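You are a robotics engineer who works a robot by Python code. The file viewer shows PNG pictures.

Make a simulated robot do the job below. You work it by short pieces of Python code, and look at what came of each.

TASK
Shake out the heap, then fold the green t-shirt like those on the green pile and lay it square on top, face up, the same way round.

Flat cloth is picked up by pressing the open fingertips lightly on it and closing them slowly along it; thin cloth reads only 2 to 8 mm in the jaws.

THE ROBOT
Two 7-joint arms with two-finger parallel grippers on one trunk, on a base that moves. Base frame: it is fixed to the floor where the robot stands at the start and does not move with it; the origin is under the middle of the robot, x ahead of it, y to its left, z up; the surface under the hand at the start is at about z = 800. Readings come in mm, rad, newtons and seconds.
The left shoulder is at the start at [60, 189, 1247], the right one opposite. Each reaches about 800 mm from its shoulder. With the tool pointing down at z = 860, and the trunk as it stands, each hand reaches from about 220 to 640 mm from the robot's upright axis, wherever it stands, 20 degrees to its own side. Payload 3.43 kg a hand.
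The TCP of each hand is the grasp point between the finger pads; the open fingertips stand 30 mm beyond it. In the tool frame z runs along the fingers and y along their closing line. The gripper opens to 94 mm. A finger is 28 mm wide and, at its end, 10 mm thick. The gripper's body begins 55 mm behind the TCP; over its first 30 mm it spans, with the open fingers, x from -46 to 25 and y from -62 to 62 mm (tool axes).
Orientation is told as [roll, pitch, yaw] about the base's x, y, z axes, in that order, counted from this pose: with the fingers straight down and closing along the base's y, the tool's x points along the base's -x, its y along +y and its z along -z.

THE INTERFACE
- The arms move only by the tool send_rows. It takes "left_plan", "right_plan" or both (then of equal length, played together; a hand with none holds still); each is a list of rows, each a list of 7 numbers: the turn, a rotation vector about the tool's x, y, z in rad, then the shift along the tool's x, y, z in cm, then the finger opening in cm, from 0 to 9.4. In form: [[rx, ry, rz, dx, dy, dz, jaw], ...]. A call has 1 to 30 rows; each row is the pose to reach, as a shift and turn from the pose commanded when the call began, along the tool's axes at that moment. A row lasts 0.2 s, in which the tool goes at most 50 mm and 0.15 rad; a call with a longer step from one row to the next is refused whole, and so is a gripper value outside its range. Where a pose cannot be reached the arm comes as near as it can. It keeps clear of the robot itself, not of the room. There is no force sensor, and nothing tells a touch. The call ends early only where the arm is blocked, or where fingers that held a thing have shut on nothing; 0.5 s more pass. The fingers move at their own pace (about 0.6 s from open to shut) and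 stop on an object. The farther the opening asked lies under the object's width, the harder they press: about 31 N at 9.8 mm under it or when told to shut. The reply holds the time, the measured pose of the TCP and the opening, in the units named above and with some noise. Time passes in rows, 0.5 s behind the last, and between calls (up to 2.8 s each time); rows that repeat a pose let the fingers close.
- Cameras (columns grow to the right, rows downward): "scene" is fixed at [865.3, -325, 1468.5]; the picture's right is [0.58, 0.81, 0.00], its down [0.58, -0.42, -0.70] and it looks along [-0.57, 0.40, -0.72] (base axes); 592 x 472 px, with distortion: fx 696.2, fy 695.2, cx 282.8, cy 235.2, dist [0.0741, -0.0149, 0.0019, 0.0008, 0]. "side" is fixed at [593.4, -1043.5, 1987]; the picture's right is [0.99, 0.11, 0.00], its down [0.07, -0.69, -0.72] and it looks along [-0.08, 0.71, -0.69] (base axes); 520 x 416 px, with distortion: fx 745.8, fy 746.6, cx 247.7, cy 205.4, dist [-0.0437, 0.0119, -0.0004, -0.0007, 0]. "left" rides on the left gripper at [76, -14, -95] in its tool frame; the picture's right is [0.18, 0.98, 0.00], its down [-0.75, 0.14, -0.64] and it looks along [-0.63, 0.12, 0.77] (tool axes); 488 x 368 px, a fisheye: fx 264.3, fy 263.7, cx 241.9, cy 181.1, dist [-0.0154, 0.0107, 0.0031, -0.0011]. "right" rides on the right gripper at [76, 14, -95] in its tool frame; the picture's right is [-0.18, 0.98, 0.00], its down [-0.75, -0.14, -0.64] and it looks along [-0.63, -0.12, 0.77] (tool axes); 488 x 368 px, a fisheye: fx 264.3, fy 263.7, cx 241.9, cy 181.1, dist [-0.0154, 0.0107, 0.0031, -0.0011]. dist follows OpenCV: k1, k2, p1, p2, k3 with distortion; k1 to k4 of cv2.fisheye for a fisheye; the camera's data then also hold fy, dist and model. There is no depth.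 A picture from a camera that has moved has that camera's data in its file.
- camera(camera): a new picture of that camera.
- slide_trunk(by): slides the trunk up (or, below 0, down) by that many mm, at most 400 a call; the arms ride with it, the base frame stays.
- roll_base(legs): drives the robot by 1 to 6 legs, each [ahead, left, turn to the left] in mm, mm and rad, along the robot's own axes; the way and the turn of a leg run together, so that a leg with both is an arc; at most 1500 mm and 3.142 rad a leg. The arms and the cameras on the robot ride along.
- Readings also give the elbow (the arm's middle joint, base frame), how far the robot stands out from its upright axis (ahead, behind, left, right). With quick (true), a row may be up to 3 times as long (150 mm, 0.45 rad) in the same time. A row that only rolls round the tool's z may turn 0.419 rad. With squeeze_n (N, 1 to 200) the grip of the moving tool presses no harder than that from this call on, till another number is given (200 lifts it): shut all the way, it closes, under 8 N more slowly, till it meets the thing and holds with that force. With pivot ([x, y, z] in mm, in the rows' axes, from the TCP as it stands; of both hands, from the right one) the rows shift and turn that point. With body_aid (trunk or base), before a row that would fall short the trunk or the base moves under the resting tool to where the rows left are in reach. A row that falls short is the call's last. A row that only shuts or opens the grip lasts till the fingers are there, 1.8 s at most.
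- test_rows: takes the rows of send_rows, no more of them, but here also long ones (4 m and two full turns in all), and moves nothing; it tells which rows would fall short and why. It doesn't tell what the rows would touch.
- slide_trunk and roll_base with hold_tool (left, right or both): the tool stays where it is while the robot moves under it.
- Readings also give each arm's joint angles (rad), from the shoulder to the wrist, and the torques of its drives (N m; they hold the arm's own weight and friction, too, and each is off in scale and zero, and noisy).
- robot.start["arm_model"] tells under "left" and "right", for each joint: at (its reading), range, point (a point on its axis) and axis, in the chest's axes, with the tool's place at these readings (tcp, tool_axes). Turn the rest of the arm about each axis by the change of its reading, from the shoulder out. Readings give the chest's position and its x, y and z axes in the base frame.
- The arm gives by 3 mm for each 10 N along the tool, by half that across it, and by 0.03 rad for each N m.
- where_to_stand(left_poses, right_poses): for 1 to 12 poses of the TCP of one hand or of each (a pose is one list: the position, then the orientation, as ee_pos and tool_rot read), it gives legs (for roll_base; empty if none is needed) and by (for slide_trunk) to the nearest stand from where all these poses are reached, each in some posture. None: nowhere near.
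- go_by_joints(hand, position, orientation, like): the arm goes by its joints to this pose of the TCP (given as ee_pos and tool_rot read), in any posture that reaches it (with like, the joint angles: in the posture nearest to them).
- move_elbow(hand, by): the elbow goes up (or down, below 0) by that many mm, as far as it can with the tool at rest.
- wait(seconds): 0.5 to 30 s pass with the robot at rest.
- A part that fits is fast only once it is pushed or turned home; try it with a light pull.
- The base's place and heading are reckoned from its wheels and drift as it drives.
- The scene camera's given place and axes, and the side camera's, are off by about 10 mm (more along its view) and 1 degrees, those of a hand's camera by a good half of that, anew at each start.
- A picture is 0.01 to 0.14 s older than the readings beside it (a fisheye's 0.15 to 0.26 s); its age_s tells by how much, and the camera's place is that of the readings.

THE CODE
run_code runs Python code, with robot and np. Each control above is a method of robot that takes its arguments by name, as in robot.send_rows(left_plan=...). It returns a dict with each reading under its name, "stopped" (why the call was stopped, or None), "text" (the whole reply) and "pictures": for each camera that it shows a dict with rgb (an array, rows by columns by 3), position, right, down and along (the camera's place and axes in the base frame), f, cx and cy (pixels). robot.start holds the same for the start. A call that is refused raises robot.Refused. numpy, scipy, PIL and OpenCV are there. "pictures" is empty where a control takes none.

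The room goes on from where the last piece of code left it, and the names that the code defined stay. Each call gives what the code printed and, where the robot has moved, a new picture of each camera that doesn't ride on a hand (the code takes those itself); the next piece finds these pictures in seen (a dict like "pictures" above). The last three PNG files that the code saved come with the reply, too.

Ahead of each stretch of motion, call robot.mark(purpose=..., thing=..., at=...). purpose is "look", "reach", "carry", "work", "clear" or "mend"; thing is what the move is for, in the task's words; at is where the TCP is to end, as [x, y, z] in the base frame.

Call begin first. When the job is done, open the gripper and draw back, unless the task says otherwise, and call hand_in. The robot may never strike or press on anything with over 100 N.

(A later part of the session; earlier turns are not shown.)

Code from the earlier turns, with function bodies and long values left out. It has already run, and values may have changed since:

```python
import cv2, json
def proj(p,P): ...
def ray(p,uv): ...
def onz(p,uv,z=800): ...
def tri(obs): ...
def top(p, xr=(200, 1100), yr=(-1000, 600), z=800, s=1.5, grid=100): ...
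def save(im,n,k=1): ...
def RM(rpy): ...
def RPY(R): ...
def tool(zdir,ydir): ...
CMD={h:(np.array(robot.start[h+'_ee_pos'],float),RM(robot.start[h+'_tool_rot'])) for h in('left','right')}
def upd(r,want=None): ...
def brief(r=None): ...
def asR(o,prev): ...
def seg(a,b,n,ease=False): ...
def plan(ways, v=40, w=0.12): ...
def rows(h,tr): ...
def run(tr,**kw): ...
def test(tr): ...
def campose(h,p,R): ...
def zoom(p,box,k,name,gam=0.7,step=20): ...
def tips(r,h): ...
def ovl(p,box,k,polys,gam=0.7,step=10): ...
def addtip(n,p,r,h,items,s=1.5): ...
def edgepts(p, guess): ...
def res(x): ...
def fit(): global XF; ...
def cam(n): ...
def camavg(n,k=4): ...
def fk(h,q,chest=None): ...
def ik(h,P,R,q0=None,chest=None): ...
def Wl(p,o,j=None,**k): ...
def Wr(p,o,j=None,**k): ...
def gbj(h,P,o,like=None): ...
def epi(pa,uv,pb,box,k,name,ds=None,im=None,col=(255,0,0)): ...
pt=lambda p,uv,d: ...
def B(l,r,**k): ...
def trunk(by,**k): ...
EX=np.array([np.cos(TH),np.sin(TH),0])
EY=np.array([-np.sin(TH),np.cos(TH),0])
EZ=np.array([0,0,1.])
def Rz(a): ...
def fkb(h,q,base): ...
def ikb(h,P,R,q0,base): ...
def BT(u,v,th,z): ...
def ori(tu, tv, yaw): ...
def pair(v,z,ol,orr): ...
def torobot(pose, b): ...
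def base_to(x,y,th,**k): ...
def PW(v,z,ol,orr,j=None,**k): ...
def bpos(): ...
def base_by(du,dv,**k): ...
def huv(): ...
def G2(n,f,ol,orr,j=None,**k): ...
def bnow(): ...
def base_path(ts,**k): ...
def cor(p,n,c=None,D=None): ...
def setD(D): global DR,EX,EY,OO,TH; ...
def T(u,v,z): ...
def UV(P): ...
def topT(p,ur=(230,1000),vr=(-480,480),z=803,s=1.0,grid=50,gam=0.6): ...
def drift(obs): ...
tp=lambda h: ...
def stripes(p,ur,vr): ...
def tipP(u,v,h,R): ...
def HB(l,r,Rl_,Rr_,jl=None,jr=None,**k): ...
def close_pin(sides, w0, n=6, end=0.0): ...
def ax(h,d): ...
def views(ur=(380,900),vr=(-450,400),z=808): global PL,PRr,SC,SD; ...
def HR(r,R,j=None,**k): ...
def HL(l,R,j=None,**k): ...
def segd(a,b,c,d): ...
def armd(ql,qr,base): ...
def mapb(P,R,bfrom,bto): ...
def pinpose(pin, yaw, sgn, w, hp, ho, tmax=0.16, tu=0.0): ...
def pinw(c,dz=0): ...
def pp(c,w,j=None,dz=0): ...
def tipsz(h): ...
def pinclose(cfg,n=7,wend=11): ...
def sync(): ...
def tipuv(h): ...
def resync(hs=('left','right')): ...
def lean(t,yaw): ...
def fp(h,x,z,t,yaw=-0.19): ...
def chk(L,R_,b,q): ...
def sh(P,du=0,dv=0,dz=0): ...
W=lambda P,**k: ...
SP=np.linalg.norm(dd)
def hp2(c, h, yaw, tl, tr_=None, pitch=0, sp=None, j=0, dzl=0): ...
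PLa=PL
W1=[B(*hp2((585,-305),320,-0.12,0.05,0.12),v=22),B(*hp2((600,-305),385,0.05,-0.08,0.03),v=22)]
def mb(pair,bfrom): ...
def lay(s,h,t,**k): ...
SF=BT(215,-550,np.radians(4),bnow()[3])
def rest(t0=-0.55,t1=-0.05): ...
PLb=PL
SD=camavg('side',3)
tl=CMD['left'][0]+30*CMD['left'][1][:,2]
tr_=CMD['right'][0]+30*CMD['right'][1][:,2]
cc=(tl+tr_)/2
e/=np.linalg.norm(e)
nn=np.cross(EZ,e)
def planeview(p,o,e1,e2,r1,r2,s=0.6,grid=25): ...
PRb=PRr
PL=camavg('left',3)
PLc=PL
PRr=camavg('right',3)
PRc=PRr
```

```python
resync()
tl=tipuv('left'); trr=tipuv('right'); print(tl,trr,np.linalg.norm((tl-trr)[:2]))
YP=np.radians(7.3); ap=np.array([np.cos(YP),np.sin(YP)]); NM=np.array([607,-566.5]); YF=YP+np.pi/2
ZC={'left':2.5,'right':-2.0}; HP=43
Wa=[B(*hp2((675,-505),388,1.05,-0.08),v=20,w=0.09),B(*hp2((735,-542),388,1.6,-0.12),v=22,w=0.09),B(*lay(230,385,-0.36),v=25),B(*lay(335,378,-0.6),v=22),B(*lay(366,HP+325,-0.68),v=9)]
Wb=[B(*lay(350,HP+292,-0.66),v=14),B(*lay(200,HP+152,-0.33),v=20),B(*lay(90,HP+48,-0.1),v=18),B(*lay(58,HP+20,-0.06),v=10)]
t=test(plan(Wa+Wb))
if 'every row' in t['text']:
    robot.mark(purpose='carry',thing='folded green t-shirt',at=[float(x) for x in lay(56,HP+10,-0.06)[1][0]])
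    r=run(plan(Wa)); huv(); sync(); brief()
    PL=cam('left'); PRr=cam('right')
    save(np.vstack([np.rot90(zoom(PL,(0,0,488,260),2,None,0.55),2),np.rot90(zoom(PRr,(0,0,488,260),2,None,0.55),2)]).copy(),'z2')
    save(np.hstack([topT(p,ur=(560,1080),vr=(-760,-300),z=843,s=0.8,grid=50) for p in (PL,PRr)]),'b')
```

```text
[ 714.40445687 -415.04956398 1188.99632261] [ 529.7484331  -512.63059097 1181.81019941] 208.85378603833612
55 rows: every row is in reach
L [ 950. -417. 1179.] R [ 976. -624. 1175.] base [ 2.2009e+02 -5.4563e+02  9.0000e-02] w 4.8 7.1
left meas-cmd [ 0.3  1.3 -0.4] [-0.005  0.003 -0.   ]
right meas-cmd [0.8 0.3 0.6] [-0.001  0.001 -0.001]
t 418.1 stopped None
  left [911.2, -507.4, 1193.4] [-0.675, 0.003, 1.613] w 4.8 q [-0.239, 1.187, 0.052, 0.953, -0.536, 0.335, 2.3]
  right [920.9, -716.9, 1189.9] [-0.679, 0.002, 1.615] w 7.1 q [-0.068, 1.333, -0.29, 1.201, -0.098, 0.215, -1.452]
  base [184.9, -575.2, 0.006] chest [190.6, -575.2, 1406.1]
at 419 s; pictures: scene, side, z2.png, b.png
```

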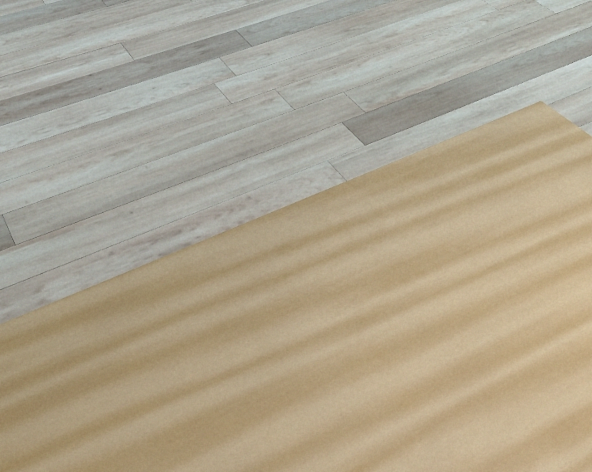

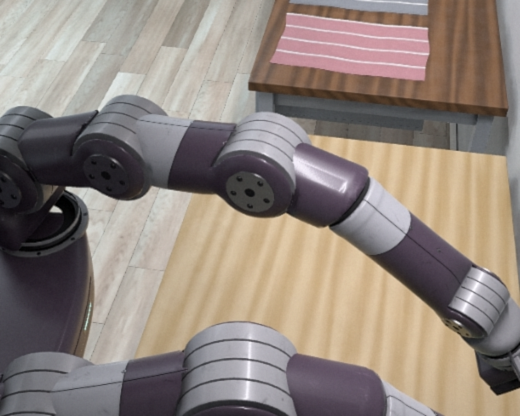

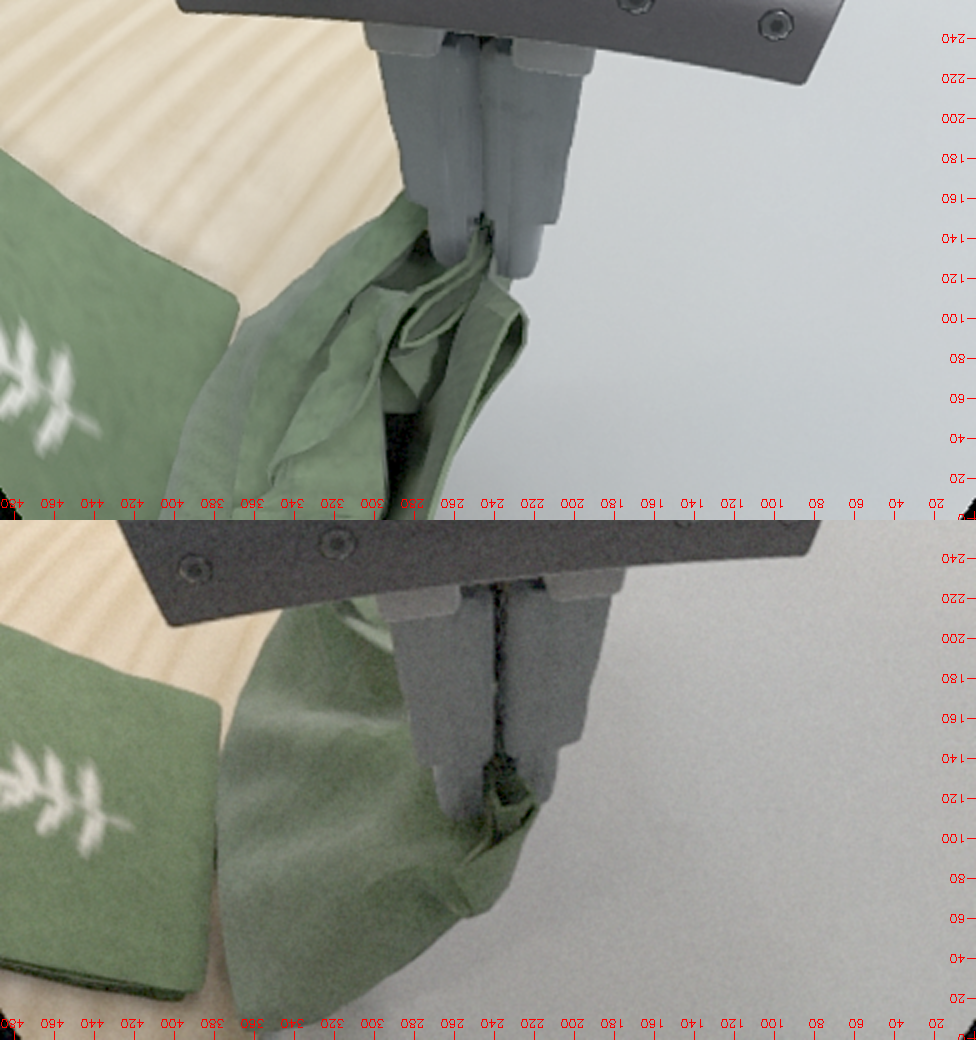

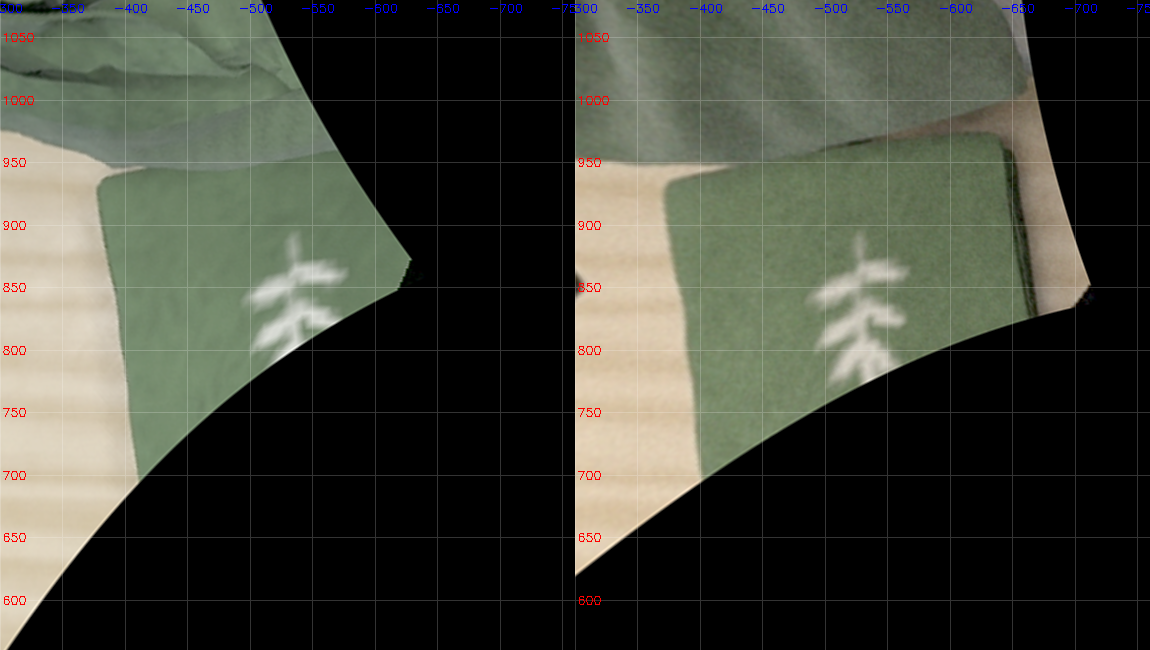

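```python
ims=[]
for i in range(3):
    p=cam('right'); ims.append(topT(p,ur=(850,1080),vr=(-720,-330),z=860,s=0.8,grid=50))
save(np.vstack(ims),'b')
```

```text
at 419 s; pictures: b.png
```

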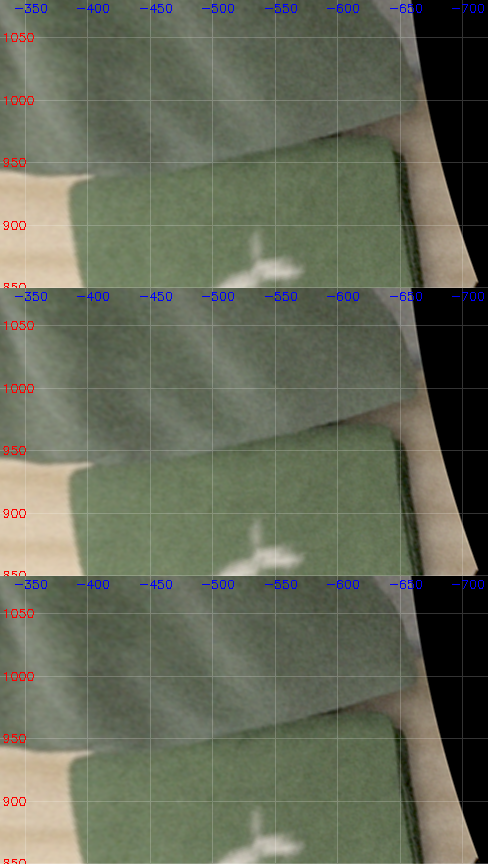

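```python
NM=np.array([605,-564.])
Wb=[B(*lay(350,HP+294,-0.66),v=12),B(*lay(320,HP+266,-0.6),v=16),B(*lay(170,HP+124,-0.27),v=20)]
tr=plan(Wb); t=test(tr)
if 'every row' in t['text']:
    r=run(tr); huv(); sync(); brief()
    PL=camavg('left',2); PRr=camavg('right',2)
    save(np.vstack([np.rot90(zoom(PL,(0,0,488,260),2,None,0.55),2),np.rot90(zoom(PRr,(0,0,488,260),2,None,0.55),2)]).copy(),'z2')
    save(np.hstack([topT(p,ur=(560,1080),vr=(-760,-300),z=848,s=0.8,grid=50) for p in (PL,PRr)]),'b')
```

```text
16 rows: every row is in reach
L [ 757. -439.  980.] R [ 784. -646.  976.] base [ 2.2009e+02 -5.4563e+02  9.0000e-02] w 4.8 7.1
left meas-cmd [0.5 0.2 0.2] [-0.001  0.     0.001]
right meas-cmd [ 1.5 -0.   0.2] [-0.001  0.003 -0.   ]
t 422.9 stopped None
  left [724.7, -514.0, 998.6] [-0.269, 0.0, 1.614] w 4.8 q [-0.307, 1.222, 0.283, 1.257, -0.637, 0.15, 2.534]
  right [734.9, -722.7, 994.1] [-0.269, 0.003, 1.614] w 7.1 q [-0.084, 1.328, 0.051, 1.456, -0.419, 0.04, -1.108]
  base [184.9, -575.2, 0.006] chest [189.8, -575.4, 1406.3]
at 424 s; pictures: scene, side, z2.png, b.png
```

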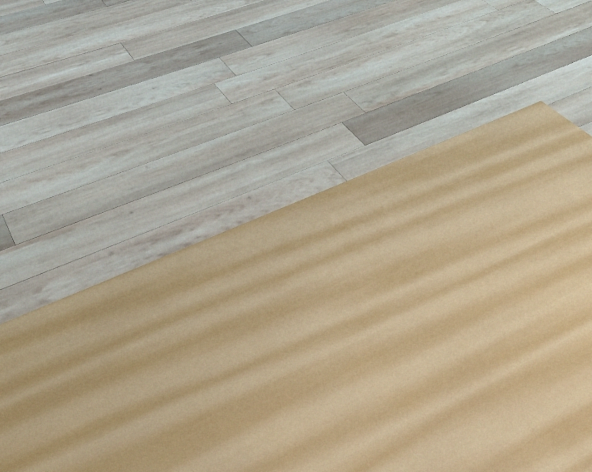

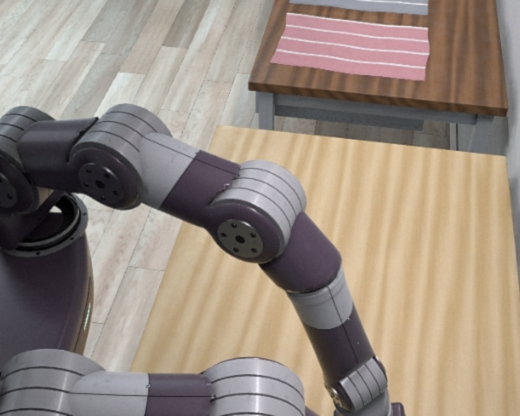

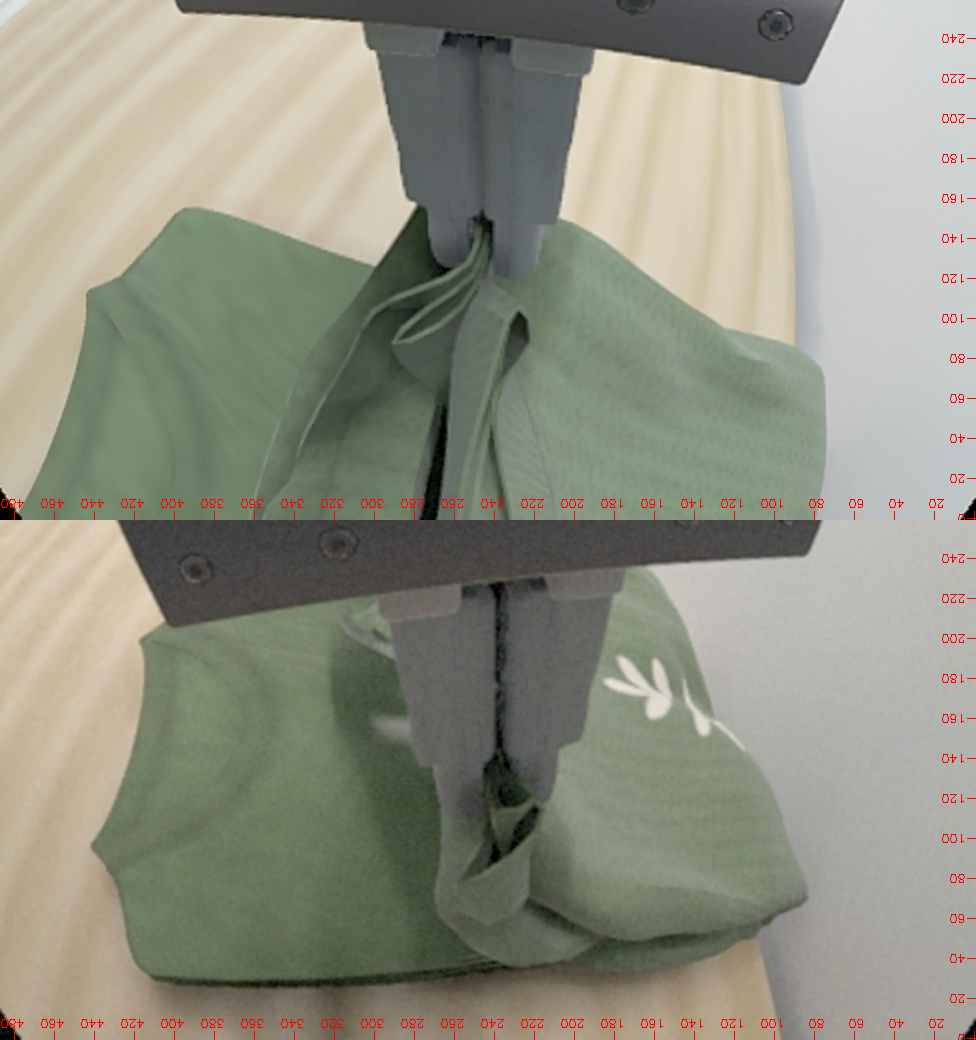

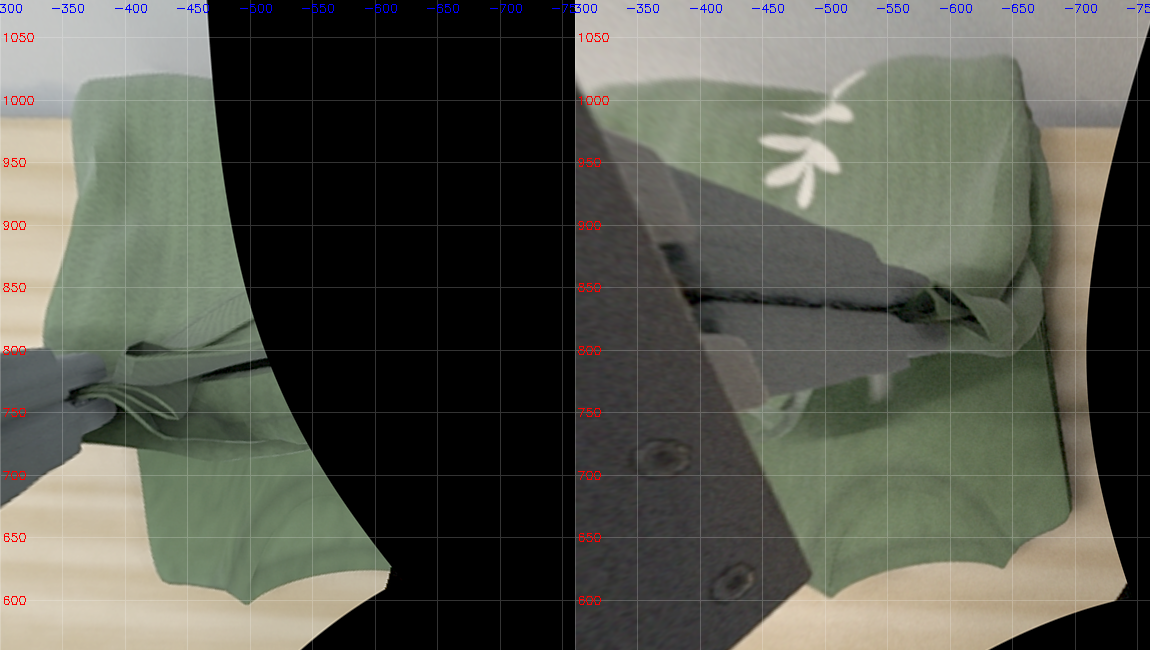

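```python
Wc=[B(*lay(110,HP+68,-0.13),v=16),B(*lay(66,HP+32,-0.05),v=12)]
tr=plan(Wc); t=test(tr)
if 'every row' in t['text']:
    r=run(tr); huv(); sync(); brief()
    PL=camavg('left',2); PRr=camavg('right',2)
    save(np.vstack([np.rot90(zoom(PL,(0,0,488,260),2,None,0.55),2),np.rot90(zoom(PRr,(0,0,488,260),2,None,0.55),2)]).copy(),'z2')
    save(np.hstack([topT(p,ur=(560,1080),vr=(-760,-300),z=848,s=0.8,grid=50) for p in (PL,PRr)]),'b')
```

```text
10 rows: every row is in reach
L [ 657. -452.  888.] R [ 683. -659.  884.] base [ 2.2009e+02 -5.4563e+02  9.0000e-02] w 4.9 7.7
left meas-cmd [0.4 0.7 0.5] [0.008 0.    0.001]
right meas-cmd [0.6 0.4 1.1] [ 0.004 -0.002  0.001]
t 426.2 stopped None
  left [627.2, -517.8, 908.0] [-0.058, 0.0, 1.614] w 4.9 q [-0.353, 1.464, 0.194, 1.321, -0.213, 0.11, 2.173]
  right [636.6, -726.6, 904.1] [-0.054, -0.002, 1.614] w 7.7 q [-0.089, 1.578, -0.044, 1.52, -0.035, 0.031, -1.484]
  base [184.9, -575.2, 0.006] chest [189.6, -575.4, 1406.4]
at 427 s; pictures: scene, side, z2.png, b.png
```

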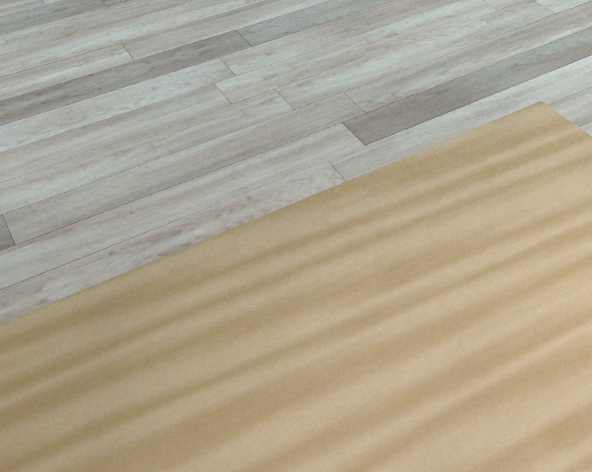

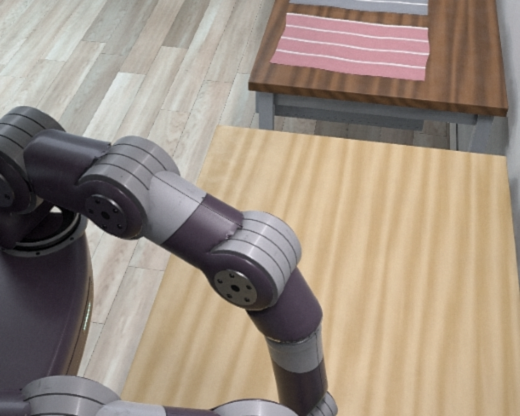

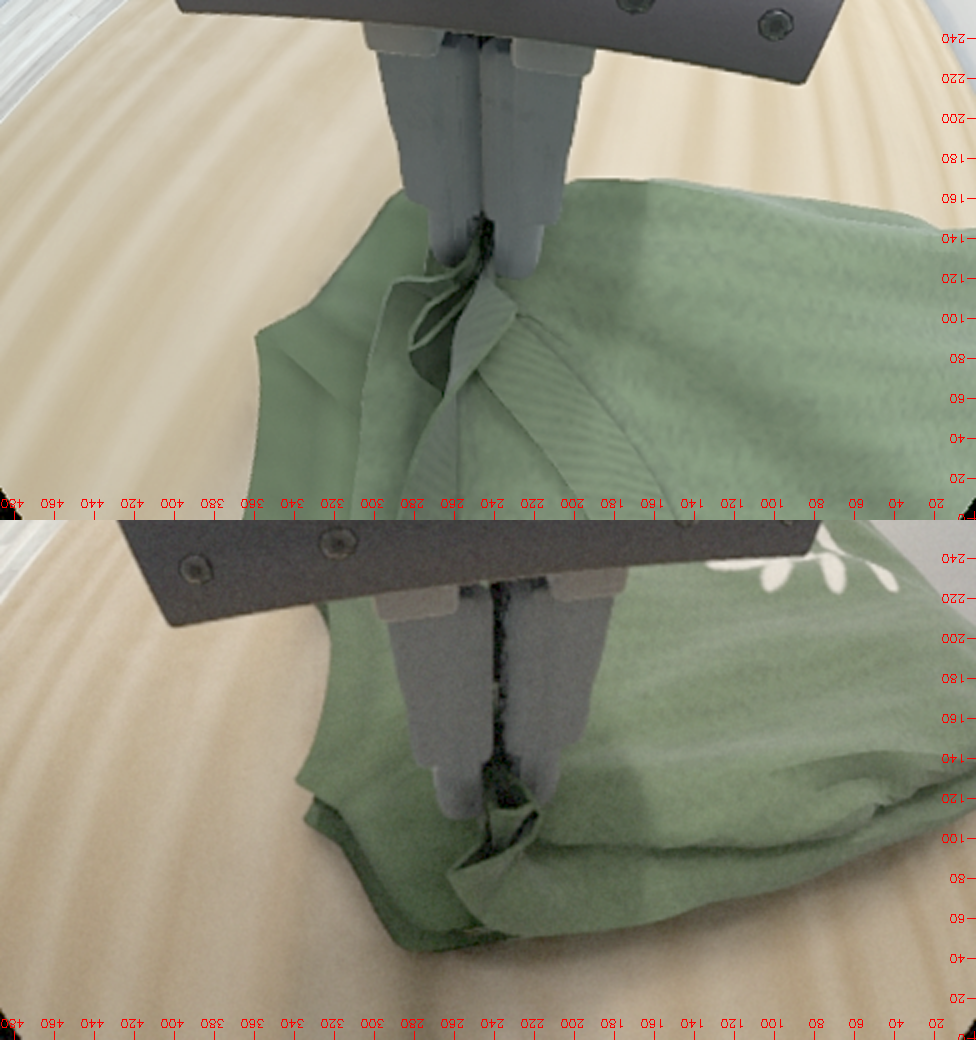

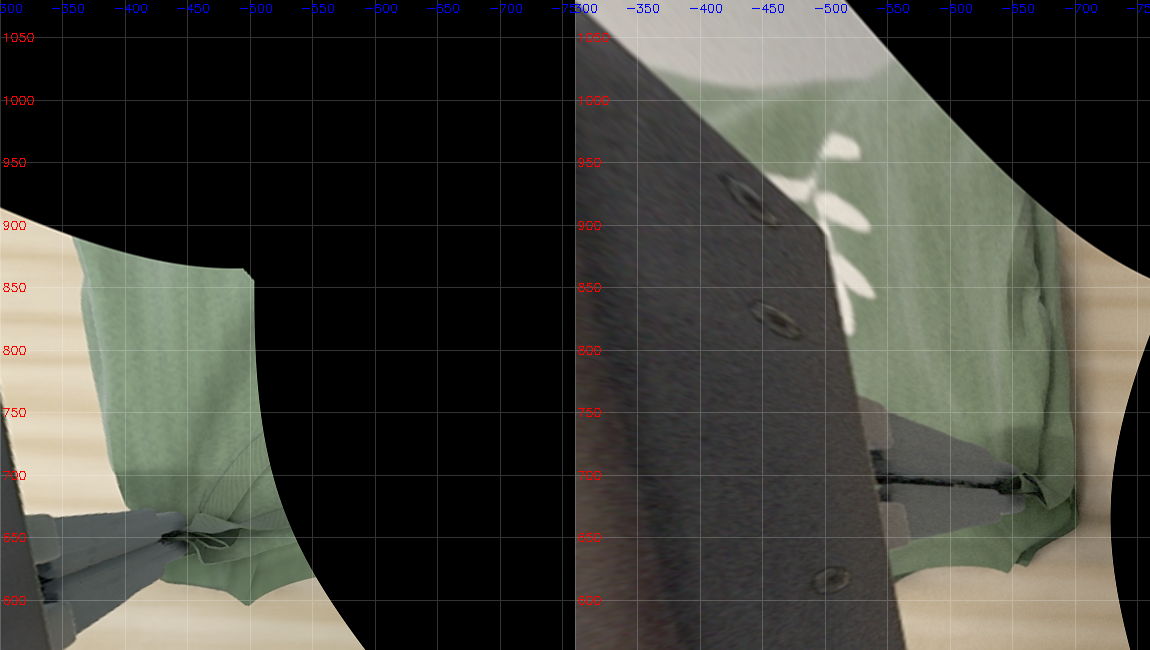

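```python
e1=lay(52,HP+14,-0.06)
pinq={h:(NM+ap*(52+3)+s*SP/2*np.array([np.cos(YF),np.sin(YF)])) for h,s in(('left',1),('right',-1))}
CR={h:dict(pin=tuple(pinq[h]),yaw=YF,sgn=1,w=40,hp=ZC[h]+HP+14,ho=ZC[h]+HP+13.2,tmax=0.06) for h in pinq}
ws=[B(*e1,v=8)]
tr=plan(ws); t=test(tr)
if 'every row' in t['text']:
    r=run(tr); huv(); sync()
    for h in CR: print(h,np.array(tipsz(h))-ZC[h]-HP,(pp(CR[h],6)[0]-CMD[h][0]).round(1))
    PL=camavg('left',2); PRr=camavg('right',2)
    save(np.vstack([np.rot90(zoom(PL,(0,0,488,260),2,None,0.55),2),np.rot90(zoom(PRr,(0,0,488,260),2,None,0.55),2)]).copy(),'z2')
    save(np.hstack([topT(p,ur=(560,1080),vr=(-760,-300),z=858,s=0.8,grid=50) for p in (PL,PRr)]),'b')
```

```text
3 rows: every row is in reach
L [ 649. -454.  878.] R [ 669. -661.  866.] base [ 2.2019e+02 -5.4562e+02  9.0000e-02] w 4.9 6.2
left meas-cmd [0. 0. 0.] [0. 0. 0.]
right meas-cmd [3.3 1.  5.9] [ 0.014 -0.005  0.001]
left [22.4 21.7 21.3 20.6] [-5.3  0.4 -7.6]
right [20.9 20.1 19.7 18.9] [ 0.3  0.  -0.1]
at 430 s; pictures: scene, side, z2.png, b.png
```

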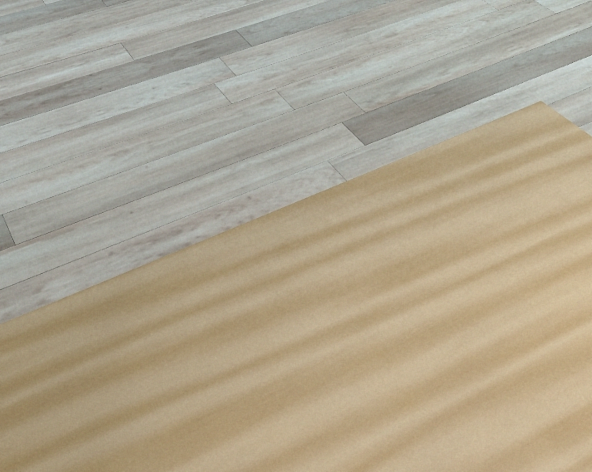

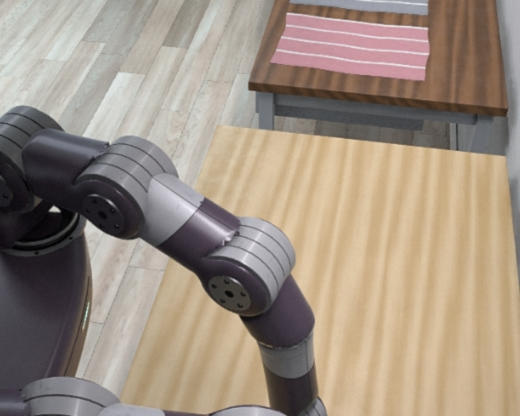

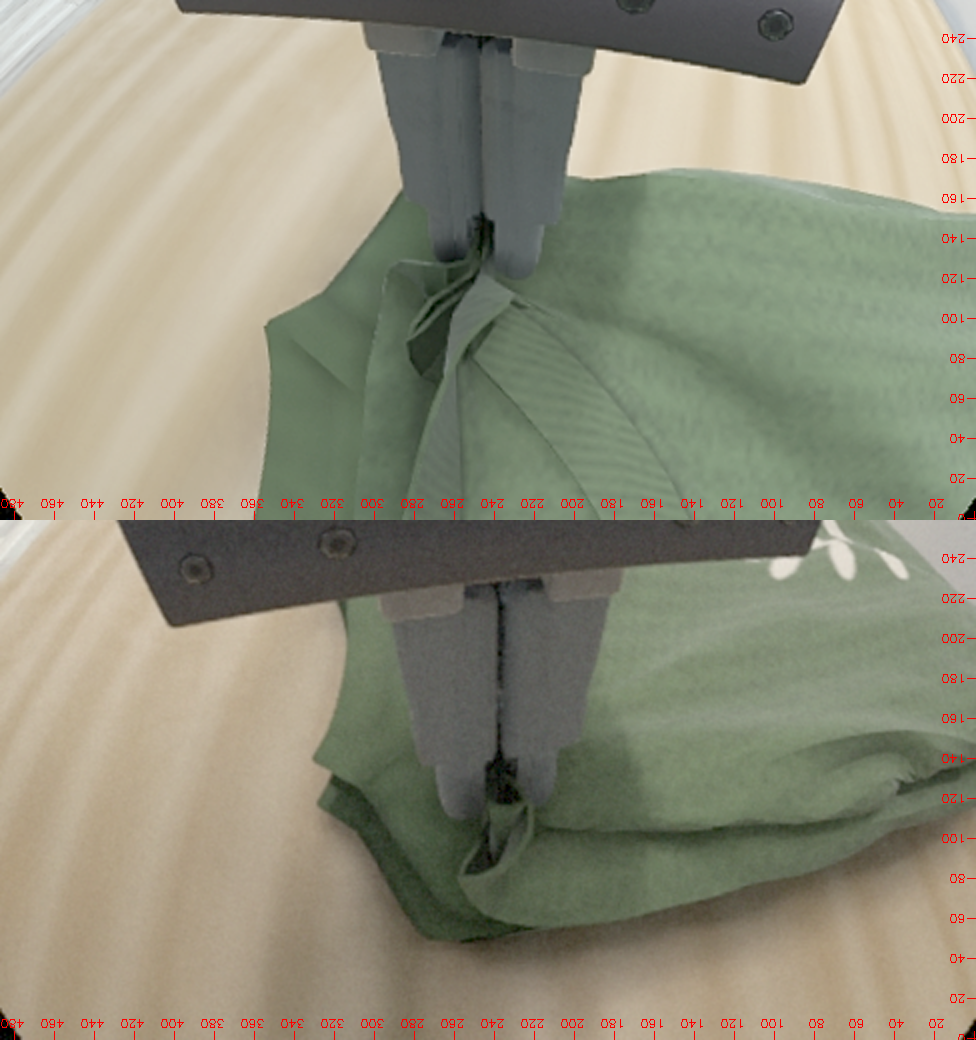

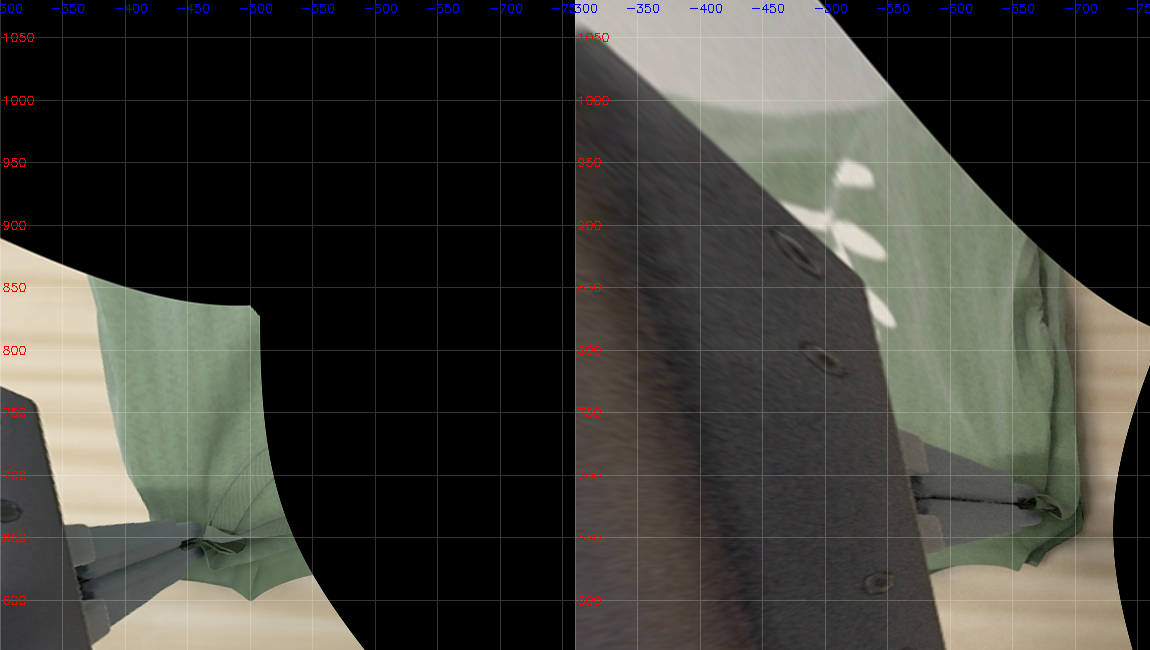

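```python
CMD['left']=(e1[0][0],e1[0][1]); HP=52
for h in CR: CR[h].update(hp=ZC[h]+HP+16,ho=ZC[h]+HP+15.2)
robot.mark(purpose='clear',thing='folded green t-shirt',at=[float(x) for x in lay(10,HP+120,-0.06)[1][0]])
ws=[B(pp(CR['left'],6,0),pp(CR['right'],6,0),n=2)]+[B(pp(CR['left'],w),pp(CR['right'],w)) for w in (14,22,31,40,48,48)]
tr=plan(ws); t=test(tr)
if 'every row' in t['text']:
    r=run(tr); huv(); sync()
    for h in CR: print(h,np.array(tipsz(h))-ZC[h]-HP)
    PL=camavg('left',2); PRr=camavg('right',2)
    save(np.vstack([np.rot90(zoom(PL,(0,0,488,260),2,None,0.55),2),np.rot90(zoom(PRr,(0,0,488,260),2,None,0.55),2)]).copy(),'z2')
    save(np.hstack([topT(p,ur=(560,1080),vr=(-760,-300),z=858,s=0.8,grid=50) for p in (PL,PRr)]),'b')
```

```text
8 rows: every row is in reach
L [ 622. -457.  881.] R [ 649. -664.  877.] base [ 2.2009e+02 -5.4563e+02  9.0000e-02] w 48.2 47.6
left meas-cmd [-0.2  0.6 -0.1] [ 0.    -0.003 -0.003]
right meas-cmd [ 0.1  0.7 -0.2] [ 0.002 -0.002 -0.   ]
left [16.1 15.9 15.3 15.1]
right [16.  15.9 15.1 15. ]
at 432 s; pictures: scene, side, z2.png, b.png
```

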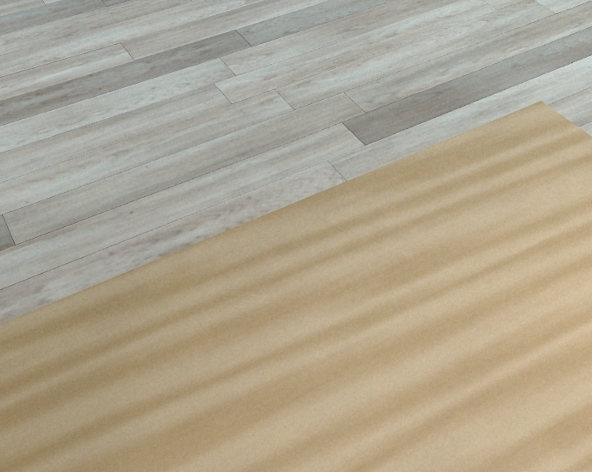

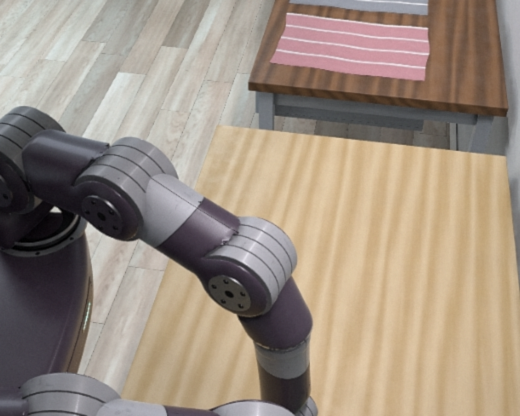

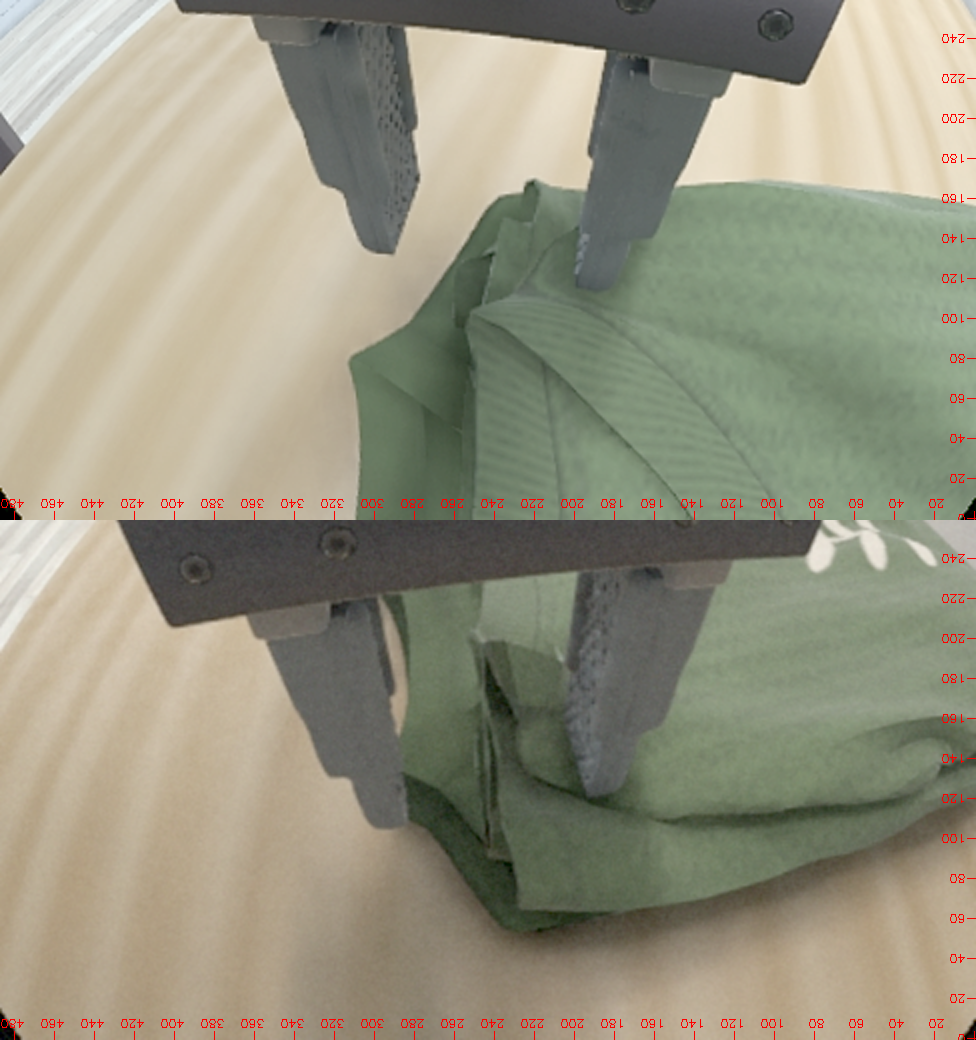

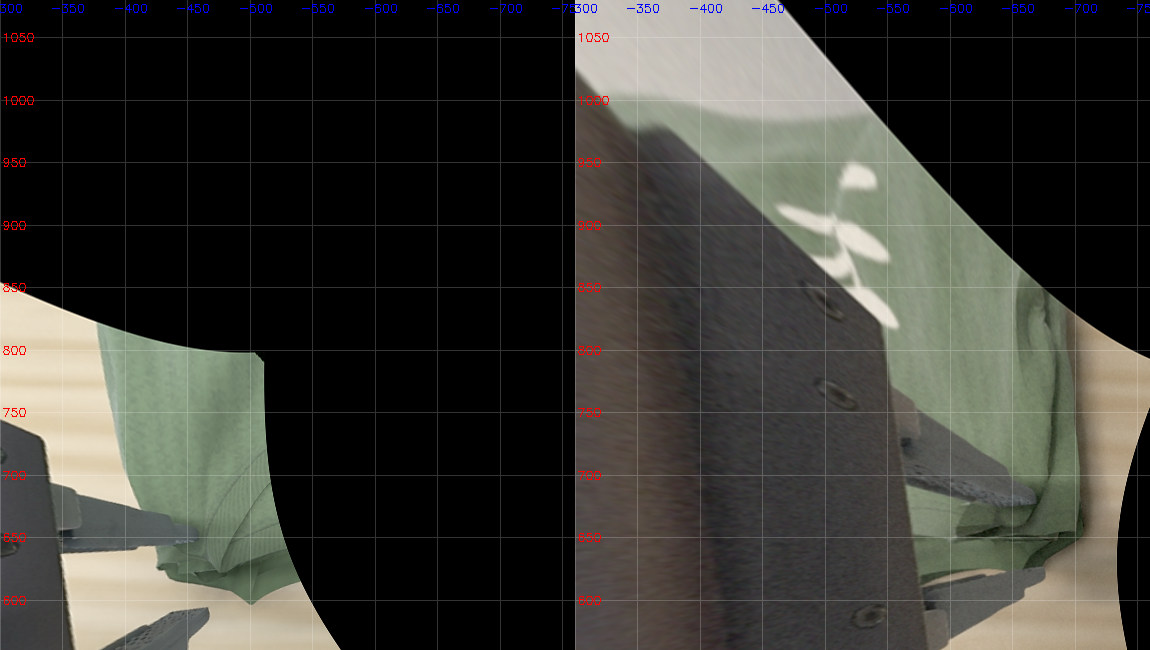

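```python
def mv(h,ds,dz): return (CMD[h][0]+ds*(ap[0]*EX+ap[1]*EY)+dz*EZ,CMD[h][1],4.8)
Rl_=ori(0,0,0.9); Rr_=ori(0,0,0.45)
ws=[B(mv('left',-20,0),mv('right',-20,0),v=10),B(mv('left',-42,3),mv('right',-42,3),v=11),B(mv('left',-55,45),mv('right',-55,45),v=25),
    B((tipP(650,-420,260,Rl_),Rl_,8),(tipP(600,-690,280,Rr_),Rr_,8),v=35,w=0.14)]
tr=plan(ws); t=test(tr)
if 'every row' in t['text']:
    r=run(tr); huv(); sync()
    PL=camavg('left',3); PRr=camavg('right',3)
    save(np.vstack([np.rot90(zoom(PL,(0,0,488,260),2,None,0.55),2),np.rot90(zoom(PRr,(0,0,488,260),2,None,0.55),2)]).copy(),'z2')
    save(np.hstack([topT(p,ur=(560,1080),vr=(-760,-300),z=862,s=0.8,grid=50) for p in (PL,PRr)]),'b')
```

```text
16 rows: every row is in reach
L [ 650. -420. 1071.] R [ 600. -690. 1091.] base [ 2.1999e+02 -5.4564e+02  9.0000e-02] w 79.4 80.0
left meas-cmd [-0.4  0.2 -0.1] [-0.002  0.    -0.   ]
right meas-cmd [ 0.7  0.5 -0.2] [-0.002  0.    -0.   ]
at 436 s; pictures: scene, side, z2.png, b.png
```

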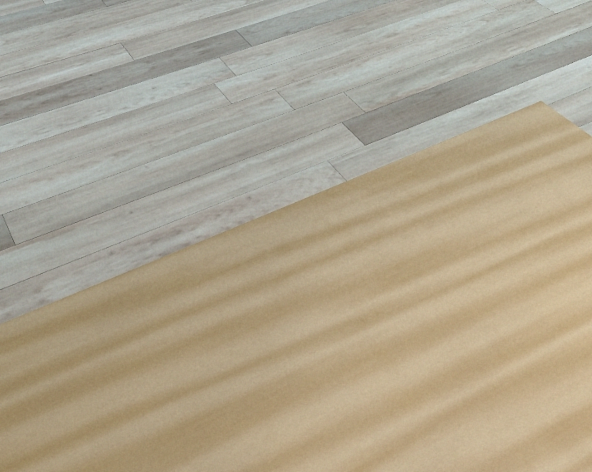

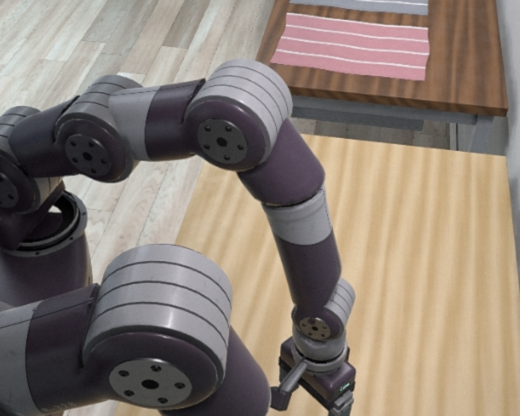

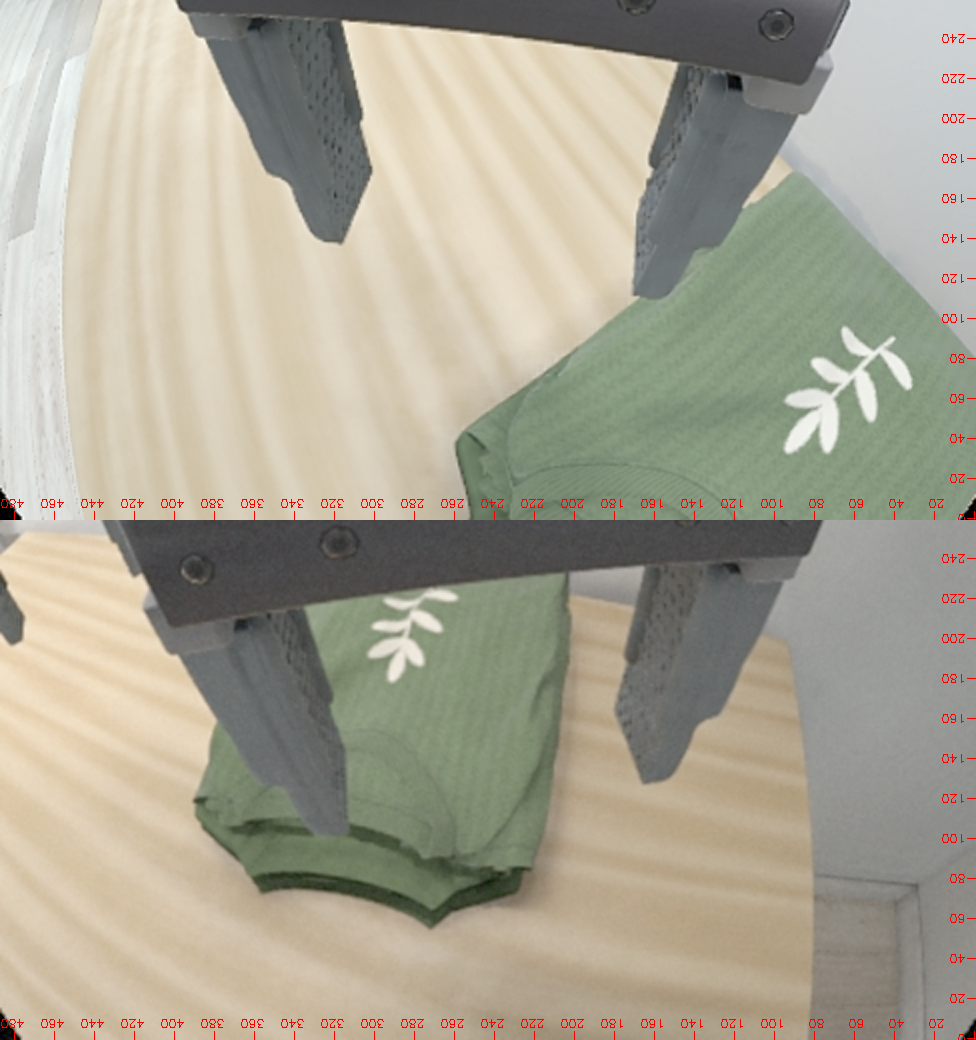

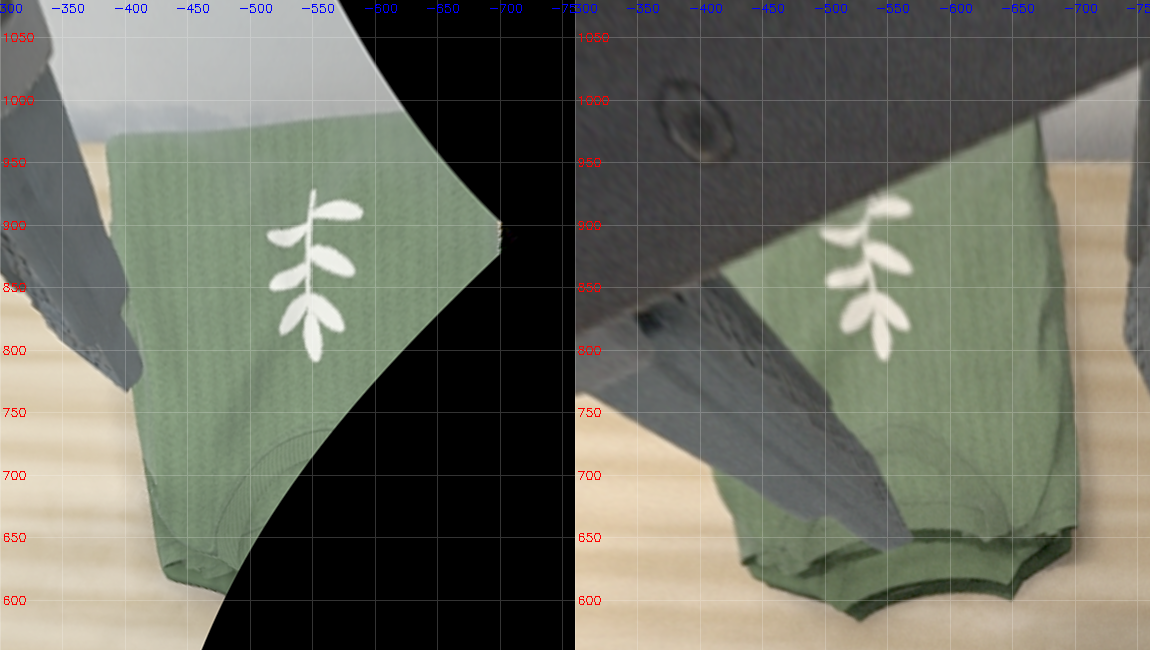

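```python
PLd,PRd=PL,PRr
save(np.rot90(zoom(PLd,(0,0,270,190),4,None,0.6),2).copy(),'a')
save(np.rot90(zoom(PRd,(190,45,400,240),5,None,0.6),2).copy(),'b')
print(UV(PLd['position']),UV(PRd['position']))
```

```text
[ 613.51452301 -488.3269931  1183.69971592] [ 527.92806707 -709.78605796 1203.6828004 ]
at 436 s; pictures: a.png, b.png
```

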